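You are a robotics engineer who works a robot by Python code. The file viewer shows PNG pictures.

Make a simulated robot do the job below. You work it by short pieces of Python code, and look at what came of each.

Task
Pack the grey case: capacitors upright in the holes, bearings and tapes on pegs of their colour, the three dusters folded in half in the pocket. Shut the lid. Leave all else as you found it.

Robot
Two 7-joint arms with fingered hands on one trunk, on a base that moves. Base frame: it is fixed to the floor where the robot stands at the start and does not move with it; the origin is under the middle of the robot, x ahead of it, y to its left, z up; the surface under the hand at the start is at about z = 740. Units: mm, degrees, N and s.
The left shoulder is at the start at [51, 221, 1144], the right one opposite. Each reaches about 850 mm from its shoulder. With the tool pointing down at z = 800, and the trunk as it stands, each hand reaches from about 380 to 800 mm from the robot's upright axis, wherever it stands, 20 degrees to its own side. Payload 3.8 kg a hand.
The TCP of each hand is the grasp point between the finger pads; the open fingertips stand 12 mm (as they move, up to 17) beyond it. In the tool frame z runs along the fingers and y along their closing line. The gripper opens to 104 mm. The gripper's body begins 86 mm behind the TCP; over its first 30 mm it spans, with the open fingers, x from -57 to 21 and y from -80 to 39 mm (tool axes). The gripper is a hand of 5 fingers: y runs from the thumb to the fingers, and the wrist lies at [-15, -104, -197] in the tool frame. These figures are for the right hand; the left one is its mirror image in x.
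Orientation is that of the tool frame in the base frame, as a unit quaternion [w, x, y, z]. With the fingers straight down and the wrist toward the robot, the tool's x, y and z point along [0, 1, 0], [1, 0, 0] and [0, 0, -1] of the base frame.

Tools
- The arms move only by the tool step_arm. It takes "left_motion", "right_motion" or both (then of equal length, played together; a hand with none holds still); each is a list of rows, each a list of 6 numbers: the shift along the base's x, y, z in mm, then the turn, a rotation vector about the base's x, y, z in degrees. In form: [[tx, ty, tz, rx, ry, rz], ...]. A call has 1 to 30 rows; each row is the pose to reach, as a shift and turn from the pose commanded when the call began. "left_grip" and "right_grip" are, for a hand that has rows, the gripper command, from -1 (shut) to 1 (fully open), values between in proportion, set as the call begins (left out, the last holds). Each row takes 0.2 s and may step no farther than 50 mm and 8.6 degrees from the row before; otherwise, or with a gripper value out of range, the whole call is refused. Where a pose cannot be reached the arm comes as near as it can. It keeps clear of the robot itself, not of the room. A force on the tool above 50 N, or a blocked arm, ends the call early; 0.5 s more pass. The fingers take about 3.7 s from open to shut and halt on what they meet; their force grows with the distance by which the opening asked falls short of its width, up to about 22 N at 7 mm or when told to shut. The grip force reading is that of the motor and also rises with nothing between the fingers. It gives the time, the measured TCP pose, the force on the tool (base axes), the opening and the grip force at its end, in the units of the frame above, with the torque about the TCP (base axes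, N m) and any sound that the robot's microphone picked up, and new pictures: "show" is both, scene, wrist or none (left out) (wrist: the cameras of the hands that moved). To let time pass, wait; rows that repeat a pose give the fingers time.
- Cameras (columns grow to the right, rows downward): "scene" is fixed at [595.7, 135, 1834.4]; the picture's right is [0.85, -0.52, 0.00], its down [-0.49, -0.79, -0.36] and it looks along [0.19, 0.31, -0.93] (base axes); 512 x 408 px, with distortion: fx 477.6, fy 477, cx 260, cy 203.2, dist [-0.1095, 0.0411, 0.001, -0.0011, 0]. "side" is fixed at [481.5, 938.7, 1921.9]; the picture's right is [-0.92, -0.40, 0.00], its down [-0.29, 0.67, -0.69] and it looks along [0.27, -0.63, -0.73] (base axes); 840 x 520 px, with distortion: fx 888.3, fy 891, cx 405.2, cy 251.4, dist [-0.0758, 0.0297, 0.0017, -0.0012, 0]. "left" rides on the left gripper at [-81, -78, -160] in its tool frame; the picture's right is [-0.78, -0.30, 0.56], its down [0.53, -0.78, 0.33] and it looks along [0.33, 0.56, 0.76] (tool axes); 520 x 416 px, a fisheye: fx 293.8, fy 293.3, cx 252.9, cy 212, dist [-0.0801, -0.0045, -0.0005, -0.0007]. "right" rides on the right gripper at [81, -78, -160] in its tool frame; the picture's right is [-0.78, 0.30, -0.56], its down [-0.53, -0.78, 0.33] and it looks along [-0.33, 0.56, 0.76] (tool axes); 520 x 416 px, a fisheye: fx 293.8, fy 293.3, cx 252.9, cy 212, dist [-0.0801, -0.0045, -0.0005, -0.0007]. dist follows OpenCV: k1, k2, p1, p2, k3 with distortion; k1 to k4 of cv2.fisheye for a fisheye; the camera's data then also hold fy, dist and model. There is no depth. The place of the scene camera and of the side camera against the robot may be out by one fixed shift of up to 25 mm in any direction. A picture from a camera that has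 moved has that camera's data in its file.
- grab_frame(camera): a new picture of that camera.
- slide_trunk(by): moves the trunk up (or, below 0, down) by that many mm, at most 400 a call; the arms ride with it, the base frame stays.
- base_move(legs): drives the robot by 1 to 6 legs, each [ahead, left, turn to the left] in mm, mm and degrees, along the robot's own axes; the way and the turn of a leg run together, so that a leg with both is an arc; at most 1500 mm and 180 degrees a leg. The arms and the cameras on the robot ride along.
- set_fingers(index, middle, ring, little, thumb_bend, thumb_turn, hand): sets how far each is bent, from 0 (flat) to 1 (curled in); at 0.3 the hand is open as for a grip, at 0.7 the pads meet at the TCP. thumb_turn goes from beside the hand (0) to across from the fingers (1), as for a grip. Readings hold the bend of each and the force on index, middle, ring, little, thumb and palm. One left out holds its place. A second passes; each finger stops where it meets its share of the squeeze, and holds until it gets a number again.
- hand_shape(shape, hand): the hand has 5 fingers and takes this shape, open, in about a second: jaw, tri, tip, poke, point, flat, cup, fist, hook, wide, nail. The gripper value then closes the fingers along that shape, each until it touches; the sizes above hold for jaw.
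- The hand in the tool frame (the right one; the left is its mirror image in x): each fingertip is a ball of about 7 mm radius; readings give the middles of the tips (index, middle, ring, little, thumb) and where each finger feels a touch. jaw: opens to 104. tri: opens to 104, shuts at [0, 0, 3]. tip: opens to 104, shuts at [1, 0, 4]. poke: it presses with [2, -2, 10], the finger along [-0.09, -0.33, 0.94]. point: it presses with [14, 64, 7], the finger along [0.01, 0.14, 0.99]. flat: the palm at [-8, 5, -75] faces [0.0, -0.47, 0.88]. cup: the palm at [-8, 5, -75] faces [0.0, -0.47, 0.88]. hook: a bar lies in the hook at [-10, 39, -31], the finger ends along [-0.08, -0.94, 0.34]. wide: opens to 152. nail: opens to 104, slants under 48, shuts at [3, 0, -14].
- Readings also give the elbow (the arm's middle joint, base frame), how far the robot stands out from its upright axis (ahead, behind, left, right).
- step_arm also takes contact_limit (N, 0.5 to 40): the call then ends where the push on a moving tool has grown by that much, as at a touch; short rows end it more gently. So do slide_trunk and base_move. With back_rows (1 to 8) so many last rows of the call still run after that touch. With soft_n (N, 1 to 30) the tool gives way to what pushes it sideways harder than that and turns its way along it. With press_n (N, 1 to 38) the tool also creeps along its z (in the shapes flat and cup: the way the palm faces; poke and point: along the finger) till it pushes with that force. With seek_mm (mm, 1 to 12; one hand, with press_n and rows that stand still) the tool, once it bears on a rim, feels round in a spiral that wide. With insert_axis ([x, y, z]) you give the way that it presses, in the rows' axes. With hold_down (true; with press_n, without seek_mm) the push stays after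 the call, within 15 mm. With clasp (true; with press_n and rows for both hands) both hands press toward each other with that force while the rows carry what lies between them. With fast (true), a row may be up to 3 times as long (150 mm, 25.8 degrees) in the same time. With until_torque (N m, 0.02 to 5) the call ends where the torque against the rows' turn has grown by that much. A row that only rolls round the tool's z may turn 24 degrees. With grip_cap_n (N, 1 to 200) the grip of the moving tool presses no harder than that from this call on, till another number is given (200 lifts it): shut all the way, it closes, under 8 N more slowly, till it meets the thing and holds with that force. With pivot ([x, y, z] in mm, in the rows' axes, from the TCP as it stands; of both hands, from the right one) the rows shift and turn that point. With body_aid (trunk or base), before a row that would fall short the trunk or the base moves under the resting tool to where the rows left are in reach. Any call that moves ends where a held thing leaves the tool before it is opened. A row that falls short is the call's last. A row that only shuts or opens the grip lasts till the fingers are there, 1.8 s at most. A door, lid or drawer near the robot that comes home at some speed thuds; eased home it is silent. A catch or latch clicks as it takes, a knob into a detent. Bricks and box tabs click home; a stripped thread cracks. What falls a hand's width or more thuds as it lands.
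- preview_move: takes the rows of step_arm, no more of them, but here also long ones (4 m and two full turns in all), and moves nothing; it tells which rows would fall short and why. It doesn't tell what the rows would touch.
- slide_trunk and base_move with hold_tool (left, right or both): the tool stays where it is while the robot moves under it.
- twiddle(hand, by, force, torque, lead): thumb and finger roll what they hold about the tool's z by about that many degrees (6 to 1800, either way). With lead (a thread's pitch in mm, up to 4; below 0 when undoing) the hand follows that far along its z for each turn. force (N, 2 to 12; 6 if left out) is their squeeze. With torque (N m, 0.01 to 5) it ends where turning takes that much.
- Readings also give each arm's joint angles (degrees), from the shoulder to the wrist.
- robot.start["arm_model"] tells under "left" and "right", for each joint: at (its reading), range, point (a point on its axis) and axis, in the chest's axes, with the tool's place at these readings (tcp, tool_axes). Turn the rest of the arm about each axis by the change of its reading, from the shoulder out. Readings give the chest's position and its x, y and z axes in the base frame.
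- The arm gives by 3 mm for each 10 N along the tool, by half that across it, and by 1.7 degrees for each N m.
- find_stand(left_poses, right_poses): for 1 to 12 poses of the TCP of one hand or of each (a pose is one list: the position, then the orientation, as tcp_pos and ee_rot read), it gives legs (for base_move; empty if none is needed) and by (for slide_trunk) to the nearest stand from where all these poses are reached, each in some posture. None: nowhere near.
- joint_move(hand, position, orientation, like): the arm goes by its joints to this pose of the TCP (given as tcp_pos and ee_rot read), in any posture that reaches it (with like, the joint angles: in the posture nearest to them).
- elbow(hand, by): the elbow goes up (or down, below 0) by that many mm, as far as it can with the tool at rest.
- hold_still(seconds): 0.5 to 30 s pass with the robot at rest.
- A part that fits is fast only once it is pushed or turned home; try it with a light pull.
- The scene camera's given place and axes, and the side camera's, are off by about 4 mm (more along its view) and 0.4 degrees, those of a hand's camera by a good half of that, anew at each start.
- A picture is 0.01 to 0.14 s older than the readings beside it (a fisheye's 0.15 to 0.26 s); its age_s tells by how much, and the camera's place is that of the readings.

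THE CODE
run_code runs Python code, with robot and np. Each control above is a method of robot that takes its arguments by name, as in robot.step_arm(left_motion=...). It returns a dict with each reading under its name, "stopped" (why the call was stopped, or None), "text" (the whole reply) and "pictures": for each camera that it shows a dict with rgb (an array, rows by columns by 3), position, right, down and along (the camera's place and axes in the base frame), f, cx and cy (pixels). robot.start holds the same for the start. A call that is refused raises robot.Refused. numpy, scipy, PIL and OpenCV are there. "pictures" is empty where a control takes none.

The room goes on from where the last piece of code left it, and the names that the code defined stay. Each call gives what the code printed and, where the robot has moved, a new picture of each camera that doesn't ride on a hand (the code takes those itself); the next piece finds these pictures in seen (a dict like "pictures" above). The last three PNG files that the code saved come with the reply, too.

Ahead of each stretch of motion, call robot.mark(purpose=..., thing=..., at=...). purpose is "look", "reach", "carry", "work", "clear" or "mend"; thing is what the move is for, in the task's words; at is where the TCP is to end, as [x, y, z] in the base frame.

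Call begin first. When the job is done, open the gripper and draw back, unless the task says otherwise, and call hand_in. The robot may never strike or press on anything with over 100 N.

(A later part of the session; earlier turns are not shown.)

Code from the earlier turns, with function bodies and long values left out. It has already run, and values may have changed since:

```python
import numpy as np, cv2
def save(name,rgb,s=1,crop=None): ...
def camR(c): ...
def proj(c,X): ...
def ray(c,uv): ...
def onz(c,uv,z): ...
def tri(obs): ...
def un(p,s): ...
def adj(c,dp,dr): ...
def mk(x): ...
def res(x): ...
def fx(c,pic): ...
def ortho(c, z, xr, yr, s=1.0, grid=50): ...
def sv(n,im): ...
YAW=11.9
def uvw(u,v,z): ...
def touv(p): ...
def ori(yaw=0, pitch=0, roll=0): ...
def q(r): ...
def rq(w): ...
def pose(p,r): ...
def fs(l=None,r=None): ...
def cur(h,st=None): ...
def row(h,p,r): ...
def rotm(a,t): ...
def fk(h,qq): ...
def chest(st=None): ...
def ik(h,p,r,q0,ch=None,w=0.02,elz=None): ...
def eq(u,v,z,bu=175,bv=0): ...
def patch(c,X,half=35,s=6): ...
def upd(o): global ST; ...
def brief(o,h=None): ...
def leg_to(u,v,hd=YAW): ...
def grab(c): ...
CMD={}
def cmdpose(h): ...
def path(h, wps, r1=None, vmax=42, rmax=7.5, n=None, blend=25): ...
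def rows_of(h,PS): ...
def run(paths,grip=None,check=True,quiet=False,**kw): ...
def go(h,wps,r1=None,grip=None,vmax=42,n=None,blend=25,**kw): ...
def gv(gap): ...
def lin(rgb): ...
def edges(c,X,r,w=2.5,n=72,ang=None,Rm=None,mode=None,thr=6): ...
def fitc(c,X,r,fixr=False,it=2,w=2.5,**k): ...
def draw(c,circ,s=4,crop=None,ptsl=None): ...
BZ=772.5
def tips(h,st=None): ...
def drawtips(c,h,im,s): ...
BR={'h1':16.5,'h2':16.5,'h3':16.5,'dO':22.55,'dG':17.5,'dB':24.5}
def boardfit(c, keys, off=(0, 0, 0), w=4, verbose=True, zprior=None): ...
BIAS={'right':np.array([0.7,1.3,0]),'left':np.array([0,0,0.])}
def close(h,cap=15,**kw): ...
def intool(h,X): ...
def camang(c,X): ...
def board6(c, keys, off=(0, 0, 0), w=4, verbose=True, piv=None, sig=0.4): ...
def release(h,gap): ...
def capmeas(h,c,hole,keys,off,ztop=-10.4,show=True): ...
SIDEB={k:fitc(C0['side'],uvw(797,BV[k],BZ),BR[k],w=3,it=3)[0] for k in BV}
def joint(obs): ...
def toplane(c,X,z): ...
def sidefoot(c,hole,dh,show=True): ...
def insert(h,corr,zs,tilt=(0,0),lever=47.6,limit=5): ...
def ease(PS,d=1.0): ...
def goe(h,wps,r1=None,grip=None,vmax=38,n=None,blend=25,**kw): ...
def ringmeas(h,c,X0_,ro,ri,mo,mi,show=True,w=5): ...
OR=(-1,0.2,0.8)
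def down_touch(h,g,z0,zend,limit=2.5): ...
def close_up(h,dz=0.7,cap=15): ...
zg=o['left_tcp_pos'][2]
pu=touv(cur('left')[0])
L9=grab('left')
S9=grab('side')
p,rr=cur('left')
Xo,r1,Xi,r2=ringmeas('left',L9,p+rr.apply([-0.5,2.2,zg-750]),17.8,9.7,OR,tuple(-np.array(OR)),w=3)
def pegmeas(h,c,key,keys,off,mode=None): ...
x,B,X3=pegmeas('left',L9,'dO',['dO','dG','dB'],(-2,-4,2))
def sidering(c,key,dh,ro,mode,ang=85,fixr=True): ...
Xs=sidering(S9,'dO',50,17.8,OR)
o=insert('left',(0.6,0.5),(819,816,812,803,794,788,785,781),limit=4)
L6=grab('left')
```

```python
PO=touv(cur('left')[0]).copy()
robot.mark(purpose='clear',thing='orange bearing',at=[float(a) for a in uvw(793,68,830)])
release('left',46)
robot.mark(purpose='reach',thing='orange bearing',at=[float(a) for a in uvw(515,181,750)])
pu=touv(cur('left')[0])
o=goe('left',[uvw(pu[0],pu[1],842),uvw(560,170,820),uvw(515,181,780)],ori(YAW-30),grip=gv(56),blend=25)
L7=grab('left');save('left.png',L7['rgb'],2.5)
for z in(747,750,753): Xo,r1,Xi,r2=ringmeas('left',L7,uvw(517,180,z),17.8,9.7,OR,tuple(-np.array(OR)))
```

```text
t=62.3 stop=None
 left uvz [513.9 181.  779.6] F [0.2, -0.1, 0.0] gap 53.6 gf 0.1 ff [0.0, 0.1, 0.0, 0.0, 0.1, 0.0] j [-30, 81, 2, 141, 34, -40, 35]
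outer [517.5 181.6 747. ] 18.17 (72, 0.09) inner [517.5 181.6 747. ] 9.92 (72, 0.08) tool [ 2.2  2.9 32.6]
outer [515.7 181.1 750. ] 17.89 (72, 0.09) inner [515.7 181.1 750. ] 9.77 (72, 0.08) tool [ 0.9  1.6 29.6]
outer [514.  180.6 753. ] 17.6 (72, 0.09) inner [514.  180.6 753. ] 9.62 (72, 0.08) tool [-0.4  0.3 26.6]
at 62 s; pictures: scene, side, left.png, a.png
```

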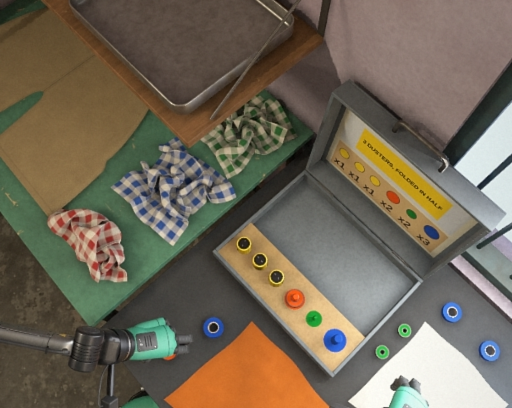

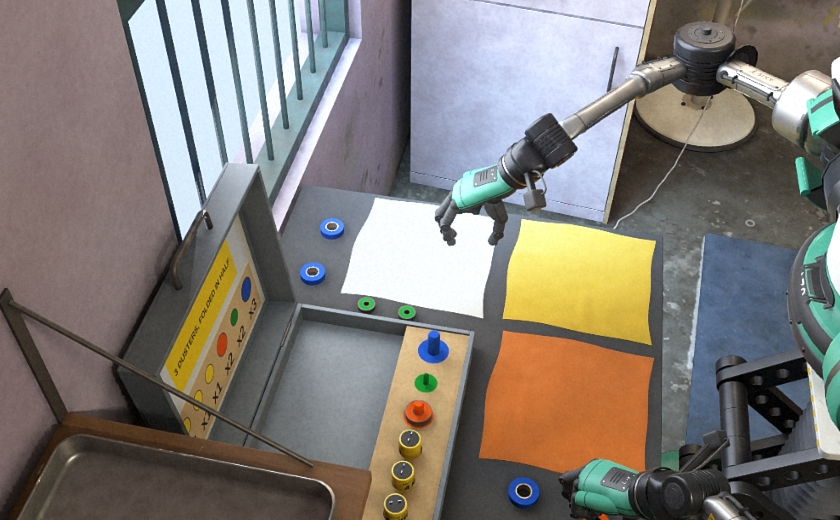

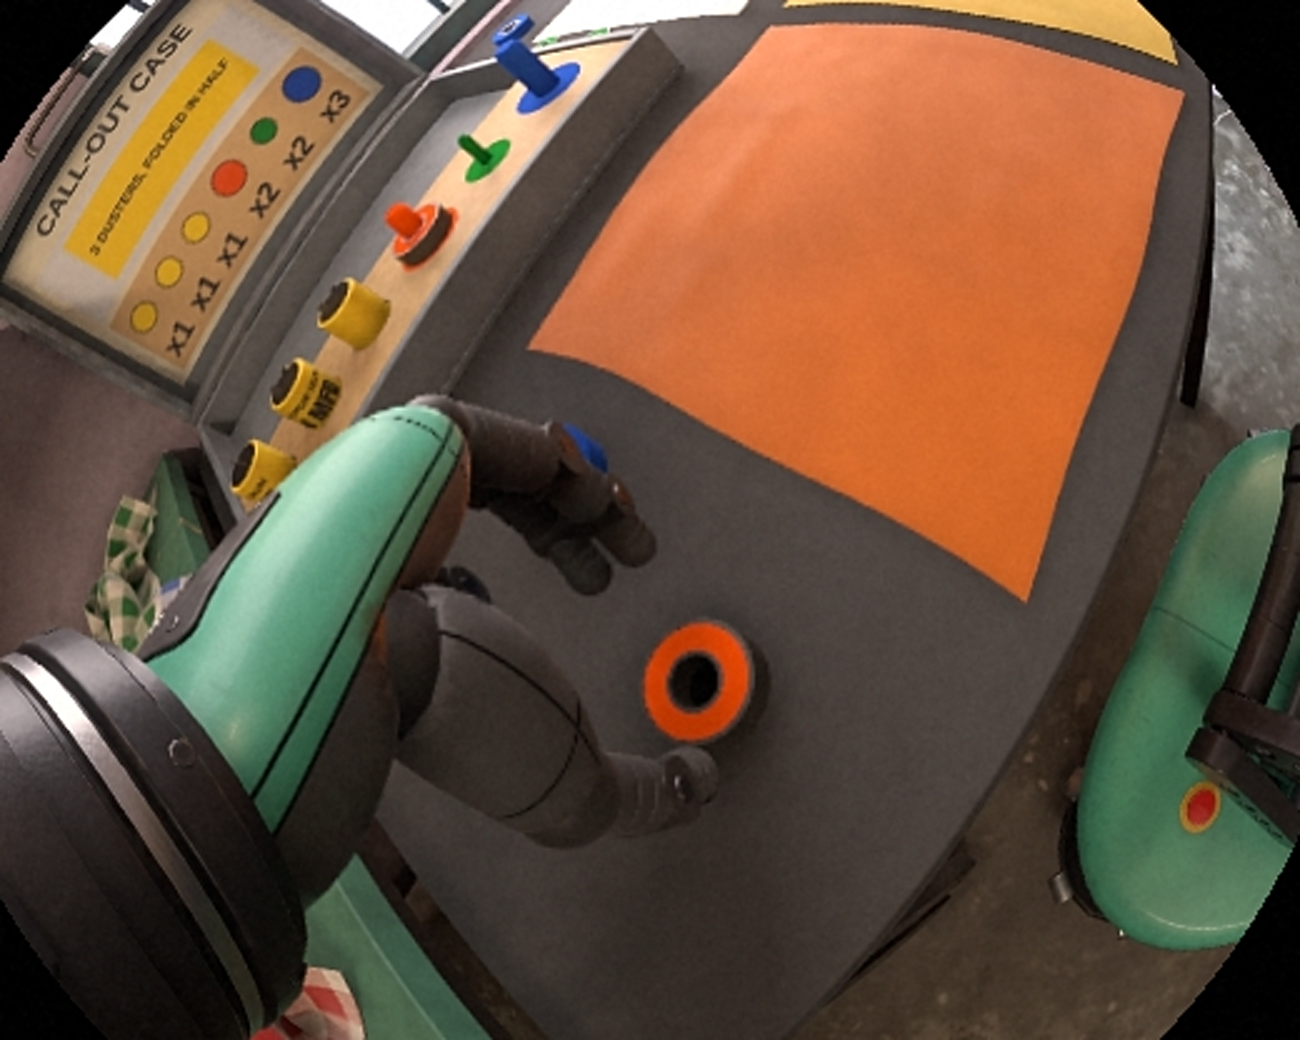

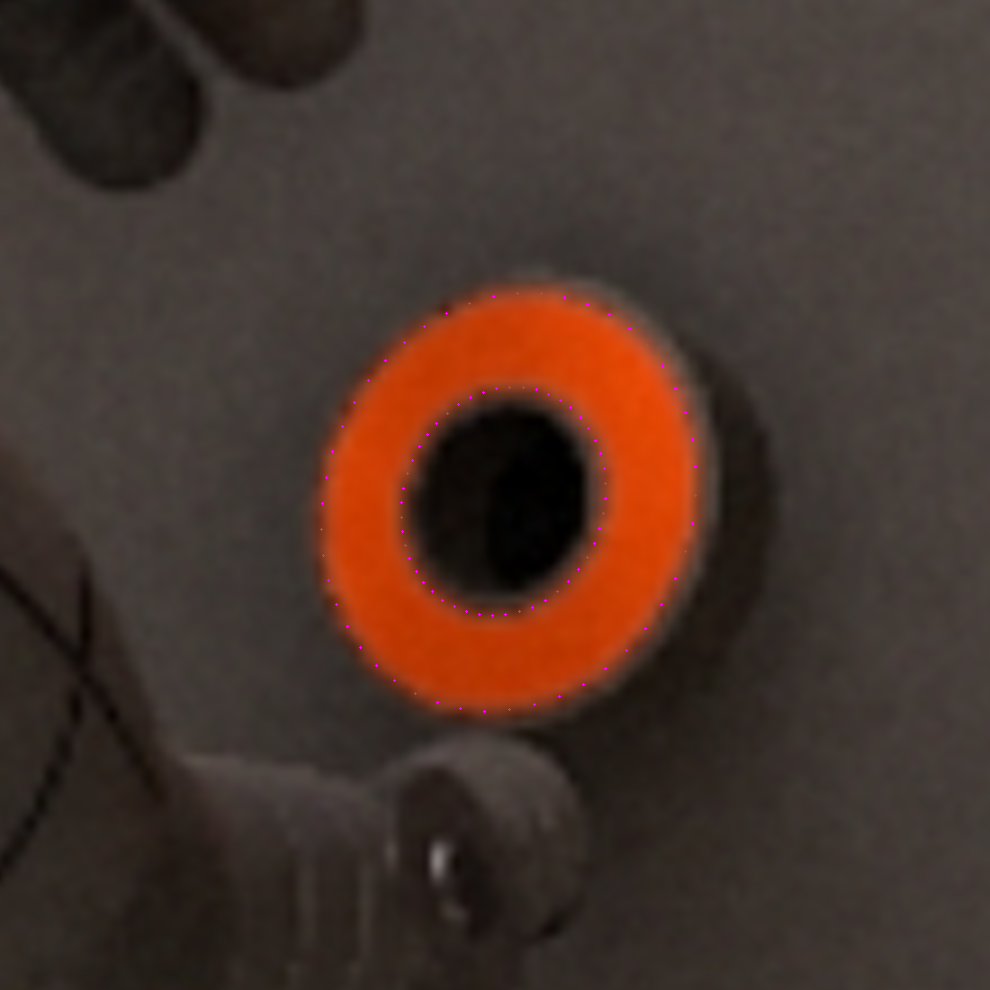

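```python
BIAS['left']=np.array([-0.8,2.0,0])
def aim(h,X):
    p,rr=cmdpose(h);pm,_=cur(h);d=p-pm;d[2]=0
    return X-rr.apply(BIAS[h])+d*0.7
g=aim('left',uvw(515.4,181.0,751))
o=down_touch('left',g,755,745)
o=close_up('left');print(o['left_fingertips']);zg=o['left_tcp_pos'][2]
robot.mark(purpose='carry',thing='orange bearing',at=[float(a) for a in uvw(793,68,798)])
pu=touv(cur('left')[0])
o=goe('left',[uvw(pu[0]+4,pu[1],790),uvw(700,105,836),uvw(793.2,69,840),uvw(793.2,69,824)],ori(YAW-15),vmax=38,blend=30)
L9=grab('left');S9=grab('side');save('left.png',L9['rgb'],2.5)
p,rr=cur('left')
Xo,r1,Xi,r2=ringmeas('left',L9,p+rr.apply([-0.8,2.0,-0.7]),17.8,9.7,OR,tuple(-np.array(OR)),w=3)
x,B,X3=pegmeas('left',L9,'dO',['dG','dB'],(-2,-4,2))
Xs=sidering(S9,'dO',50,17.8,OR)
```

```text
t=64.5 stop=stopped in row 5 (left hand): the force on the tool changed by as much as was asked; the commanded pose now lies on the row's line, as far along as the tool got
 left uvz [513.7 182.8 749.1] F [-0.2, 0.1, 1.6] gap 54.7 gf 0.1 ff [0.5, 0.5, 0.1, 0.1, 0.7, 0.1] j [-22, 75, -10, 136, 31, -40, 31]
t=66.4 stop=None
 left uvz [513.9 182.8 749.9] F [0.0, -0.1, -0.3] gap 31.3 gf 14.5 ff [7.0, 6.4, 0.1, 0.1, 13.6, 0.1] j [-22, 76, -10, 137, 31, -40, 31]
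[[-8.9, 21.6, 3.7], [8.4, 20.9, 3.9], [25.4, -7.0, -60.7], [35.5, -7.4, -66.8], [-0.5, -24.8, 2.9]]
t=69.3 stop=None
 left uvz [793.3  68.8 824.2] F [0.2, -0.2, -0.7] gap 31.3 gf 15.0 ff [6.9, 7.0, 0.0, 0.0, 13.9, 0.0] j [49, 23, -39, 88, 29, -72, 22]
outer [794.4  66.1 824.9] 17.74 (69, 0.14) inner [794.4  66.2 824.9] 9.82 (72, 0.07) tool [-2.3  1.7 -0.7]
board6 [-1.66, -4.74, 2.92, 1.0, -1.33, -0.34] n 138 of 141 sd 0.15
disc [795.3  68.1 775.4] arc [795.3  67.5 775.4] (40, 0.16)
side ring [796.7  71.6 822.5] 17.8 (41, 0.24) rel [-0.4 -1.1 50. ]
at 69 s; pictures: scene, side, left.png, a.png, b.png
```

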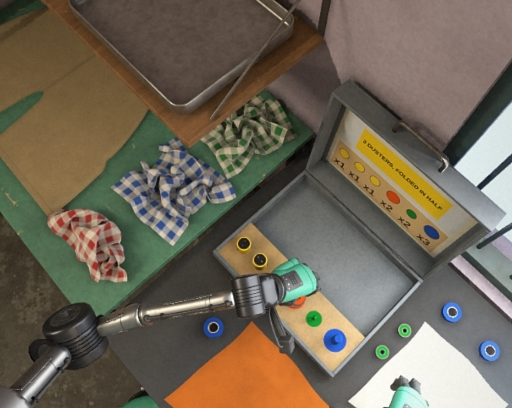

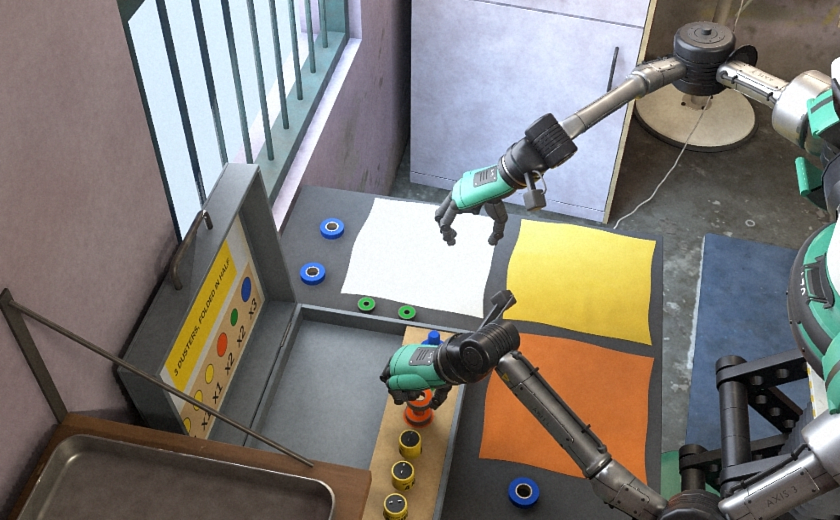

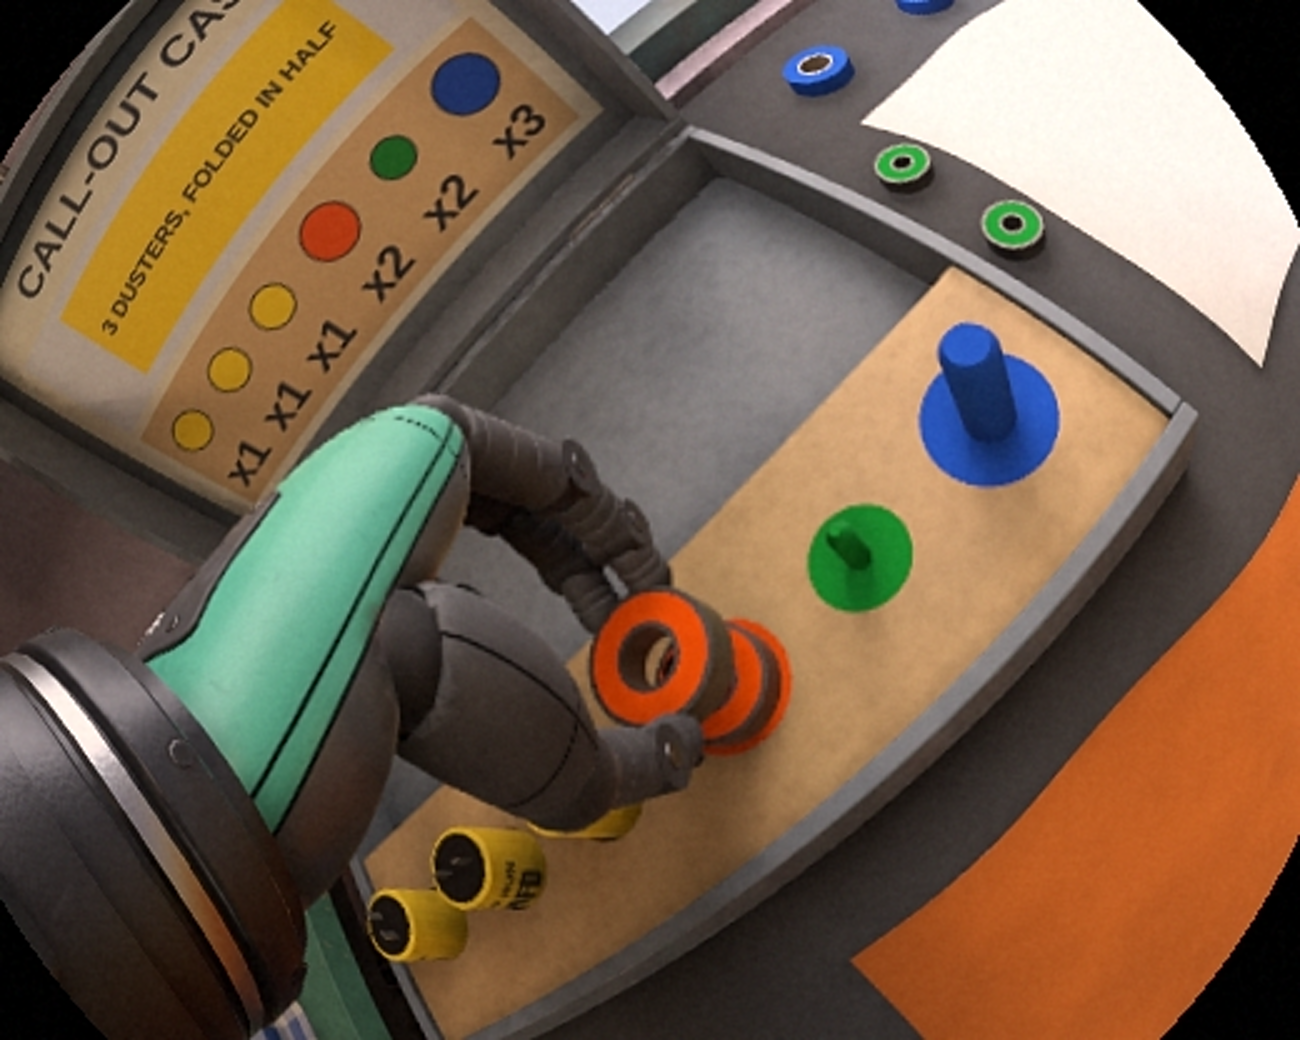

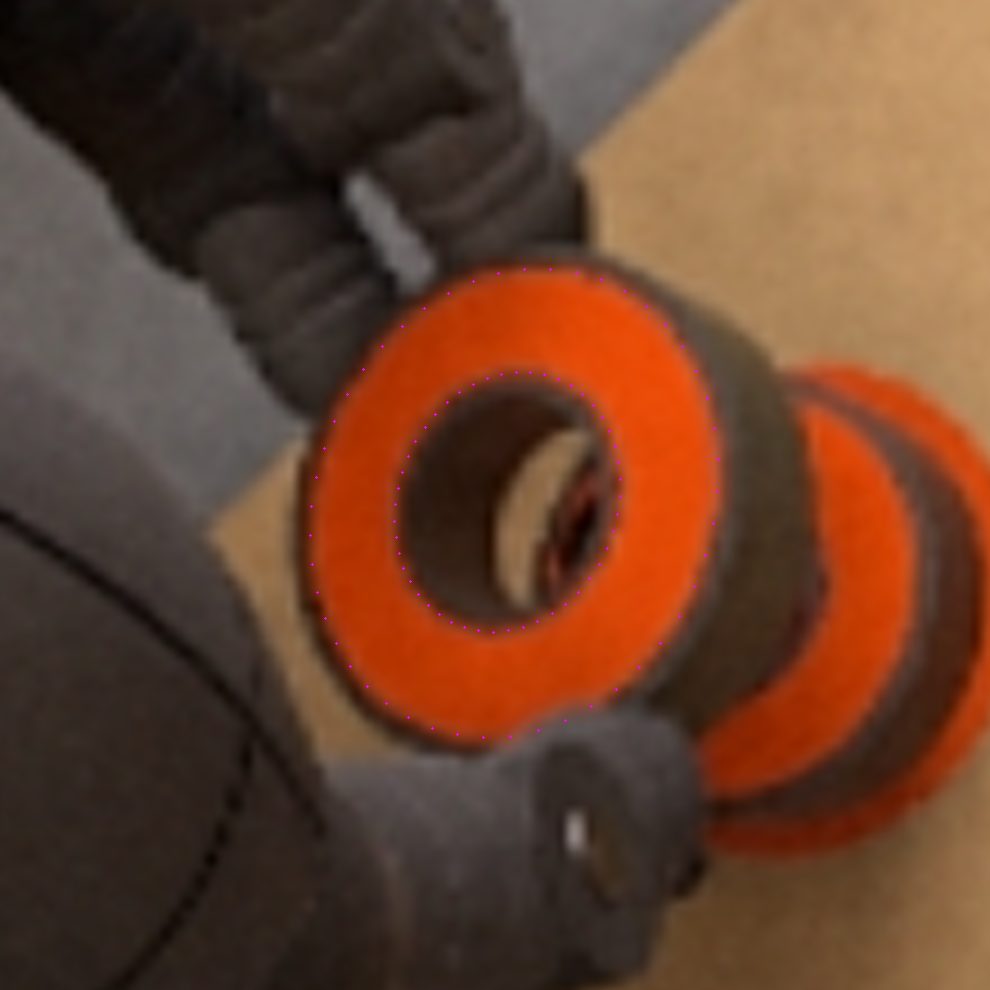

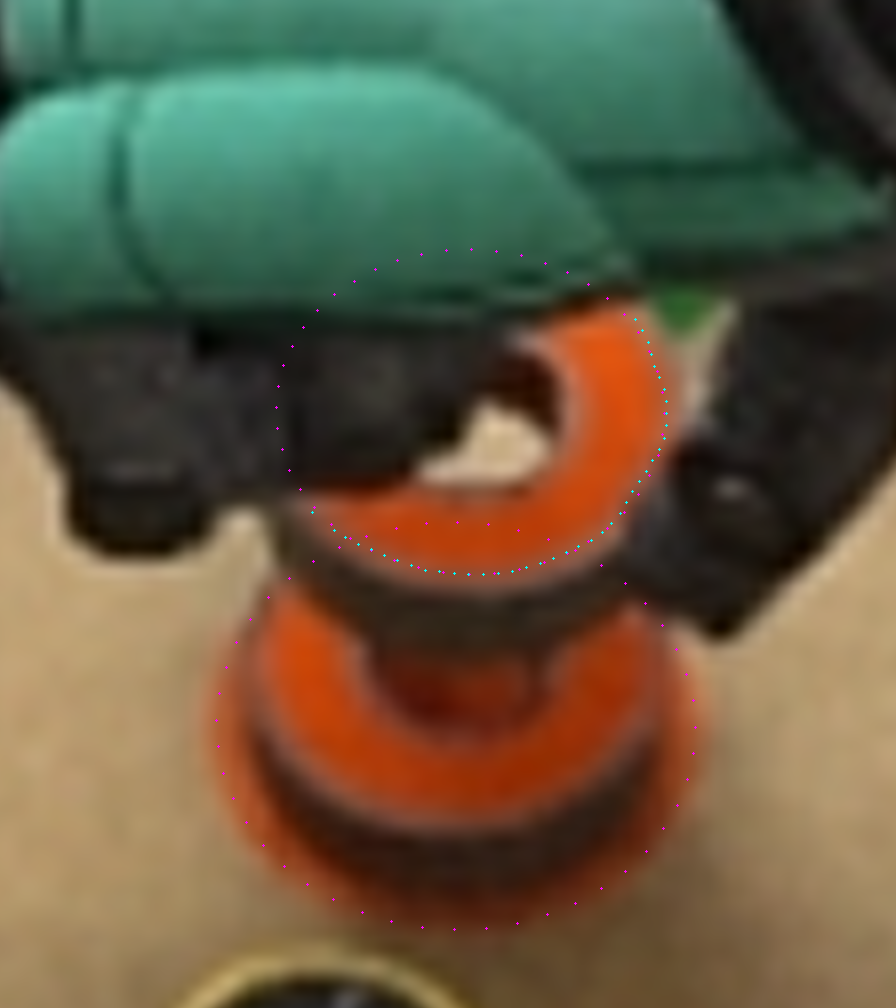

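```python
o=insert('left',(0.5,1.2),(820,817,813,806,801,798,794),limit=4)
L6=grab('left');save('left.png',L6['rgb'],5,(190,160,390,360))
```

```text
t=71.5 stop=stopped in row 7 (left hand): the force on the tool changed by as much as was asked; the commanded pose now lies on the row's line, as far along as the tool got
 left uvz [794.6  69.8 798.8] F [-0.4, -0.4, -0.4] gap 30.4 gf 14.7 ff [7.3, 6.3, 0.1, 0.0, 13.8, 0.0] j [48, 22, -40, 85, 28, -69, 21]
[-0.02, -0.02, -0.01]
at 72 s; pictures: scene, side, left.png
```

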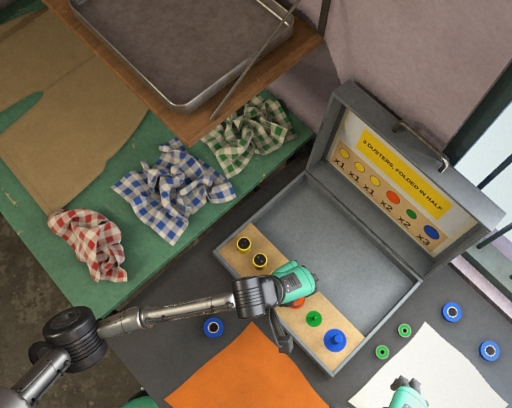

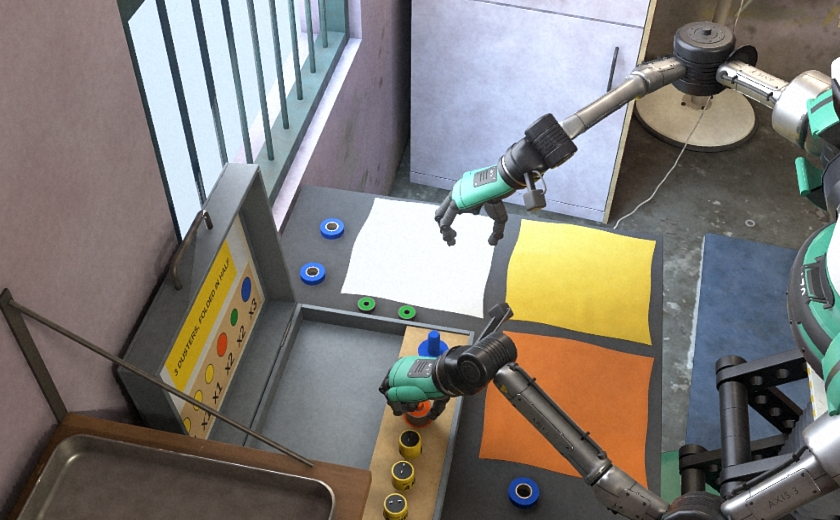

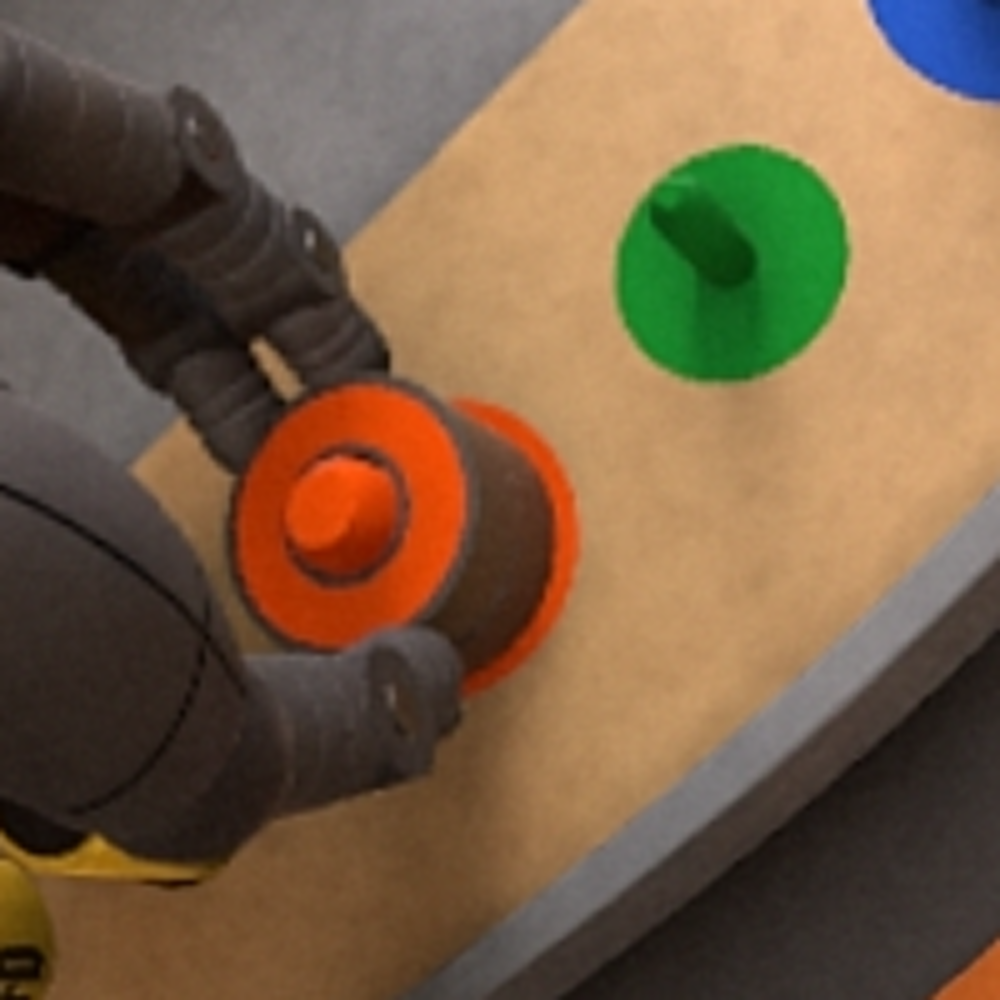

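```python
robot.mark(purpose='clear',thing='orange bearing',at=[float(a) for a in uvw(794,70,835)])
release('left',46)
robot.mark(purpose='reach',thing='blue tape',at=[float(a) for a in uvw(620,151,750)])
pu=touv(cur('left')[0])
PL=ease(path('left',[uvw(pu[0],pu[1],840),uvw(640,145,826),uvw(620,151,782)],ori(YAW-20),vmax=36))
PR=path('right',[uvw(800,-290,900)],ori(YAW),n=len(PL))
o=run({'left':PL,'right':PR},grip={'left':gv(60),'right':None})
L7=grab('left');save('left.png',L7['rgb'],2.5)
BLo=(0.6,0.2,-1)
def tapemeas(h,c,X0_,w=4,show=True):
    Xi,r2,E2,q2=fitc(c,X0_,12.3,w=w,it=4,mode=(-1,-0.7,0.2))
    a=camang(c,Xi)
    Xo,r1,E1,q1=fitc(c,Xi,22,w=1.8,it=2,mode=BLo,ang=(a+95,a+265))
    print('white',touv(Xi),round(r2,2),q2,'outer',touv(Xo),round(r1,2),q1,'tool',intool(h,Xi))
    if show:
        uv=proj(c,Xi)[0].astype(int);sv('a.png',draw(c,[(Xo,r1),(Xi,r2)],9,(max(0,uv[0]-55),max(0,uv[1]-55),uv[0]+55,uv[1]+55)))
    return Xi,r2
for z in(747,750,753): tapemeas('left',L7,uvw(622,150,z))
```

```text
t=75.2 stop=None
 left uvz [619.5 151.4 781.9] F [0.3, 0.0, 0.2] gap 59.3 gf 0.1 ff [0.0, 0.0, 0.0, 0.0, 0.0, 0.0] j [15, 52, -28, 125, 33, -64, 27]
 right uvz [ 799.9 -291.2  899.9] F [-0.3, 0.0, 0.2] gap 49.9 gf 0.0 ff [0.0, 0.0, 0.1, 0.1, 0.0, 0.0] j [89, 56, -84, 93, -120, 60, -136]
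white [624.4 149.7 747. ] 12.2 (72, 0.1) outer [624.3 149.7 747. ] 22.07 (72, 0.09) tool [-0.1  5.2 34.9]
white [622.7 148.9 750. ] 12.01 (72, 0.1) outer [622.6 148.9 750. ] 21.75 (72, 0.09) tool [-1.4  3.9 31.9]
white [621.1 148.2 753. ] 11.83 (72, 0.1) outer [621.  148.2 753. ] 21.38 (72, 0.09) tool [-2.6  2.6 28.9]
at 75 s; pictures: scene, side, left.png, a.png
```

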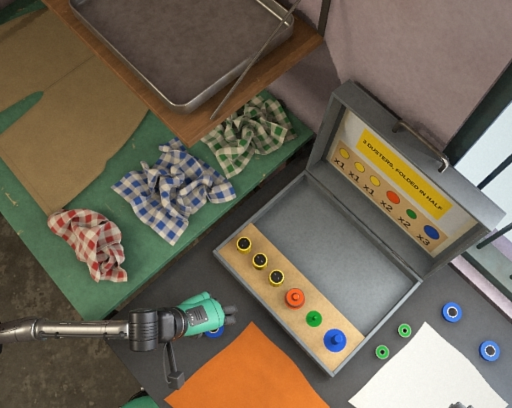

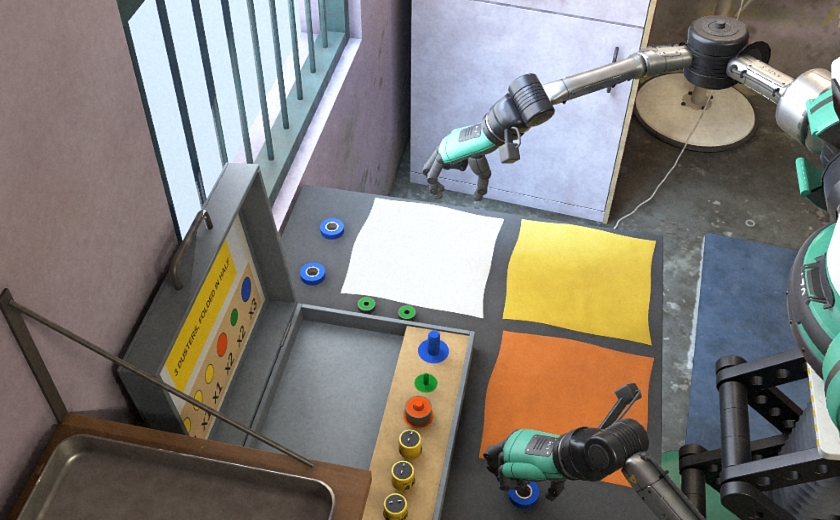

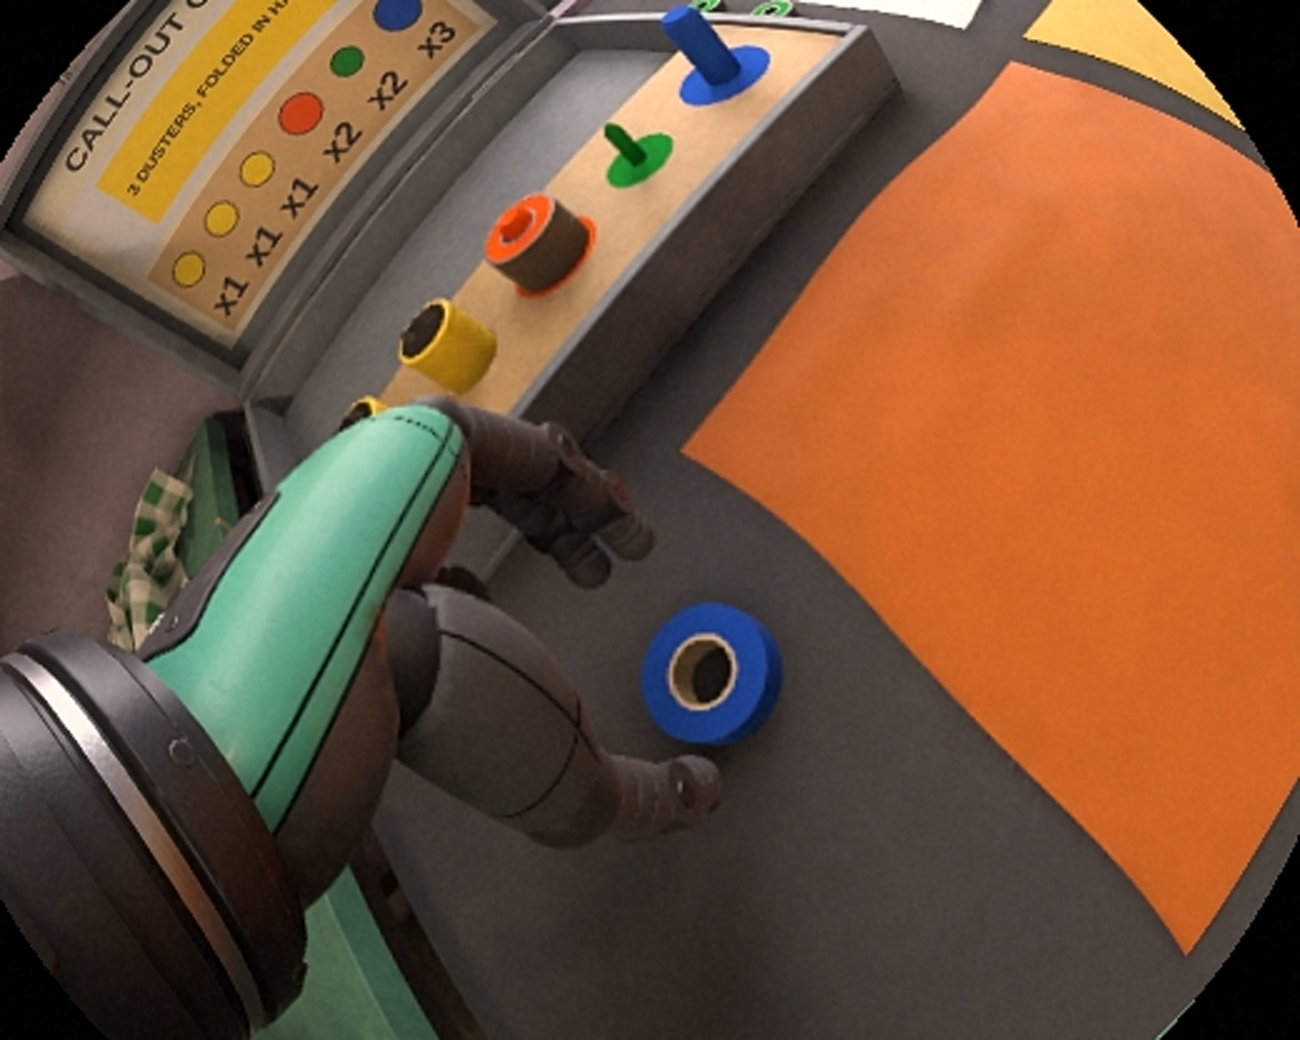

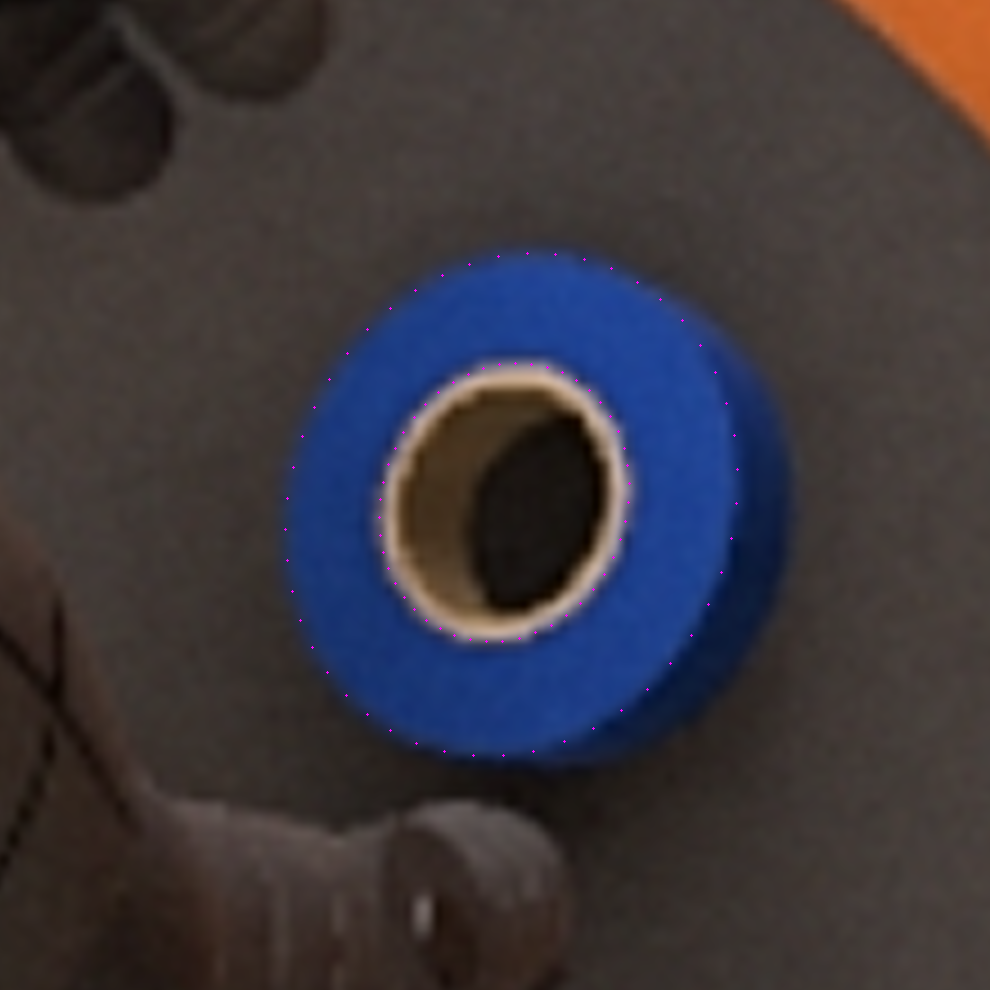

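```python
g=aim('left',uvw(622.7,148.9,751))
o=down_touch('left',g,754,745)
o=close_up('left');print(o['left_fingertips']);zg=o['left_tcp_pos'][2]
robot.mark(purpose='carry',thing='blue tape',at=[float(a) for a in uvw(793,-53,786)])
pu=touv(cur('left')[0])
o=goe('left',[uvw(pu[0]+2,pu[1]-2,792),uvw(720,20,848),uvw(793.5,-53.5,853),uvw(793.5,-53.5,836)],ori(YAW-22),vmax=38,blend=30)
L9=grab('left');S9=grab('side');save('left.png',L9['rgb'],2.5)
p,rr=cur('left')
Xo,r2=tapemeas('left',L9,p+rr.apply([-0.8,2.0,-0.5]),w=3)
print('tcp',touv(p))
save('b.png',S9['rgb'],12,(400,295,470,370))
```

```text
t=77.5 stop=stopped in row 5 (left hand): the force on the tool changed by as much as was asked; the commanded pose now lies on the row's line, as far along as the tool got
 left uvz [621.5 150.8 749.6] F [-0.4, 0.0, 0.9] gap 60.7 gf 0.1 ff [1.0, 0.0, 0.0, 0.0, 0.1, 0.1] j [13, 51, -30, 121, 30, -60, 26]
t=79.4 stop=None
 left uvz [621.6 150.9 750.1] F [0.0, 0.2, 0.0] gap 35.2 gf 15.2 ff [8.3, 7.5, 0.0, 0.1, 14.1, 0.1] j [13, 50, -30, 121, 30, -60, 26]
[[-9.3, 25.6, 3.9], [9.1, 22.5, 4.1], [25.1, -5.9, -61.9], [36.1, -8.2, -67.4], [0.3, -26.4, 2.9]]
t=82.0 stop=None
 left uvz [792.9 -54.2 836.2] F [-0.1, -0.1, -0.2] gap 35.2 gf 14.9 ff [8.3, 7.9, 0.0, 0.0, 14.4, 0.0] j [56, 8, -45, 78, 25, -73, 22]
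white [794.1 -56.8 836.7] 11.92 (72, 0.09) outer [793.8 -57.  836.7] 21.47 (59, 0.22) tool [-2.   2.1 -0.5]
tcp [792.9 -54.2 836.2]
at 82 s; pictures: scene, side, left.png, a.png, b.png
```

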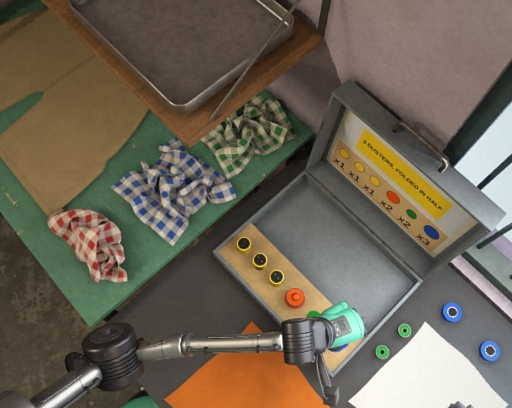

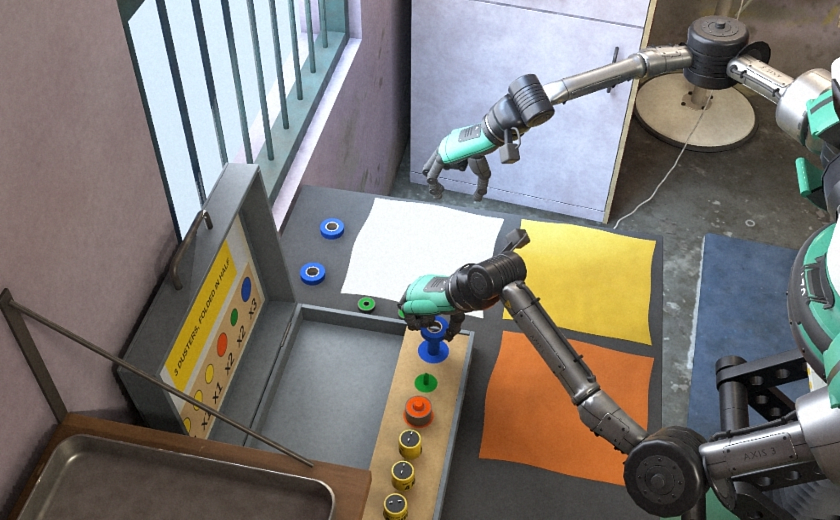

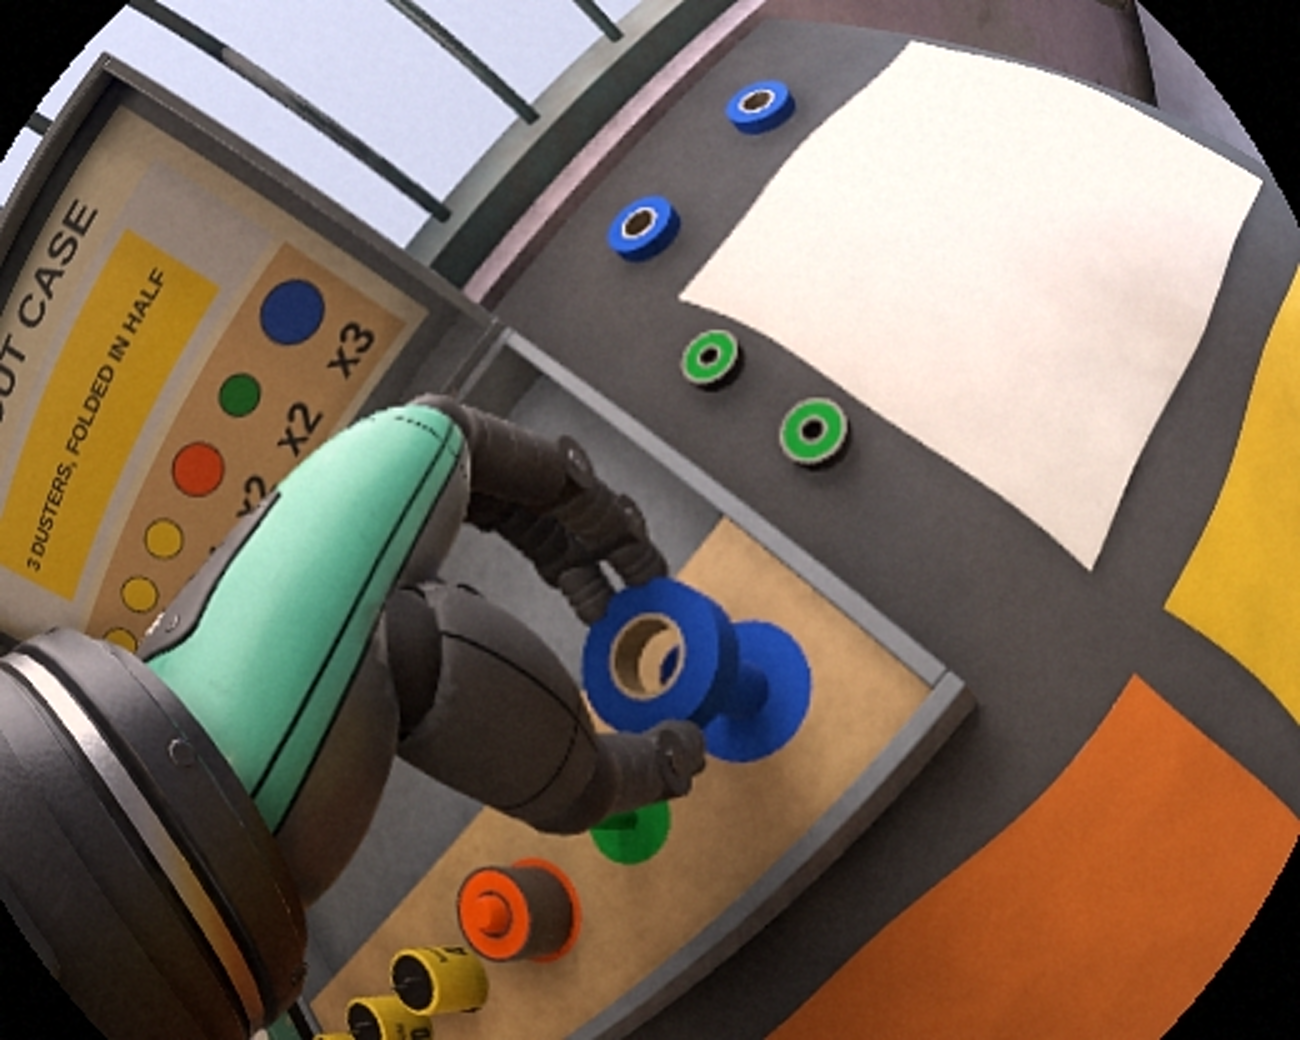

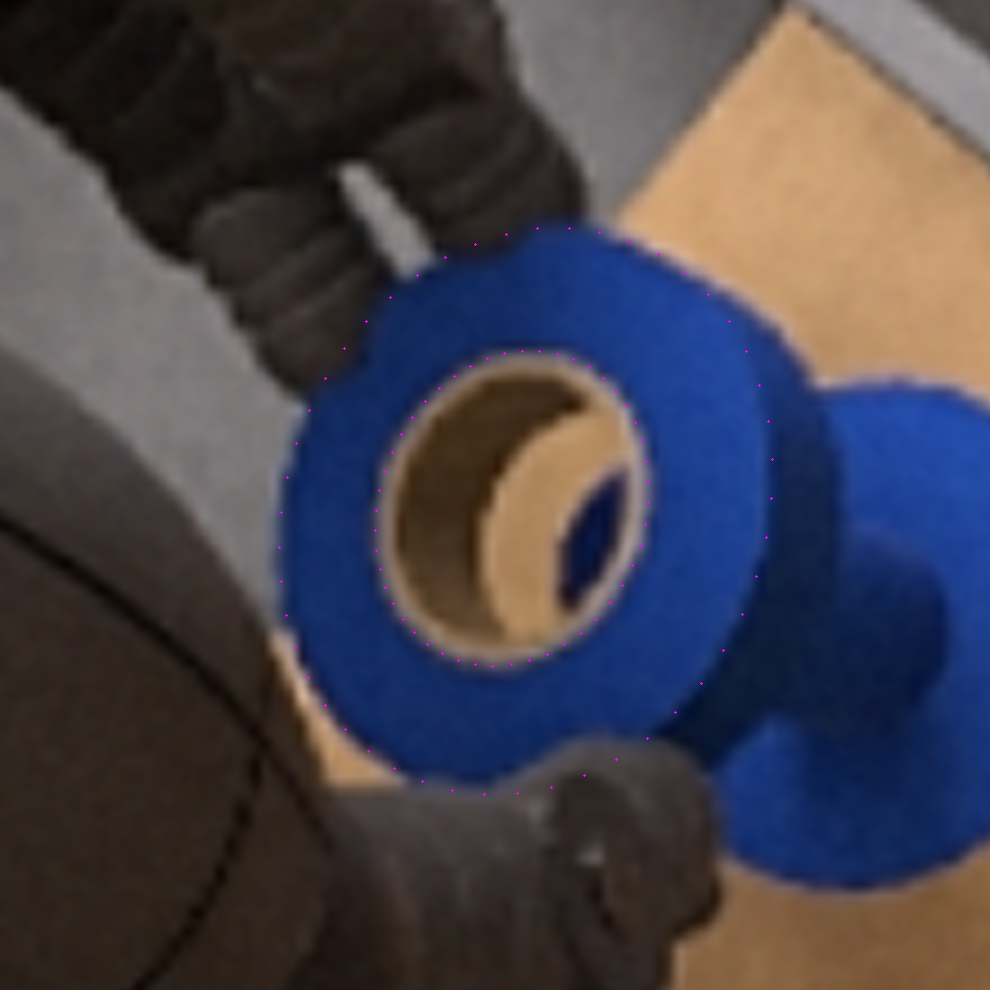

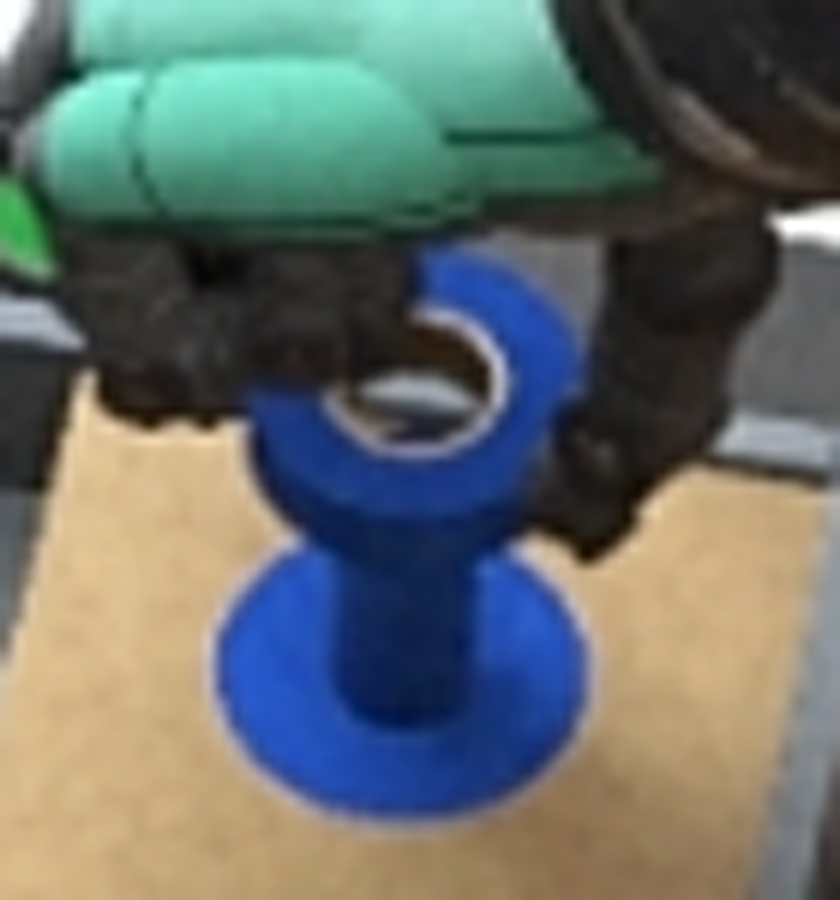

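```python
def discarc(c,key,X0_,ang=85):
    a=camang(c,X0_)
    X3,r_,E,qy=fitc(c,X0_,BR[key],fixr=True,w=4,it=4,ang=(a-ang,a+ang),n=50);print('disc arc',touv(X3),qy);return X3
def sidetape(c,dh):
    X0_=SIDEB['dB']+[0,0,dh]
    X,r_,E,qy=fitc(c,X0_,12.2,w=3,it=3,mode=(-1,-0.7,0.2),thr=10)
    uv=proj(c,X)[0].astype(int);sv('b.png',draw(c,[(X,r_),(SIDEB['dB'],24.6)],16,(uv[0]-28,uv[1]-25,uv[0]+28,min(520,uv[1]+42)),ptsl=E))
    print('side ring',touv(X),round(r_,2),qy,'rel',touv(X-SIDEB['dB']));return X
X3=discarc(L9,'dB',uvw(795,-55,775))
Xs=sidetape(S9,61.5)
print('hand rel',touv(Xo-X3))
print(joint([(L9,X3,toplane(L9,Xo,X3[2]),1),(S9,SIDEB['dB'],toplane(S9,Xs,BZ),1)]))
```

```text
disc arc [794.7 -56.1 775. ] (50, 0.13)
side ring [796.7 -50.7 834. ] 12.76 (51, 0.3) rel [-0.   0.2 61.5]
hand rel [-0.7 -0.6 61.7]
(array([ 0. , -0.4, 60.8]), array([ 0.1, -0. , -0.1,  0. ]))
at 82 s; pictures: b.png
```

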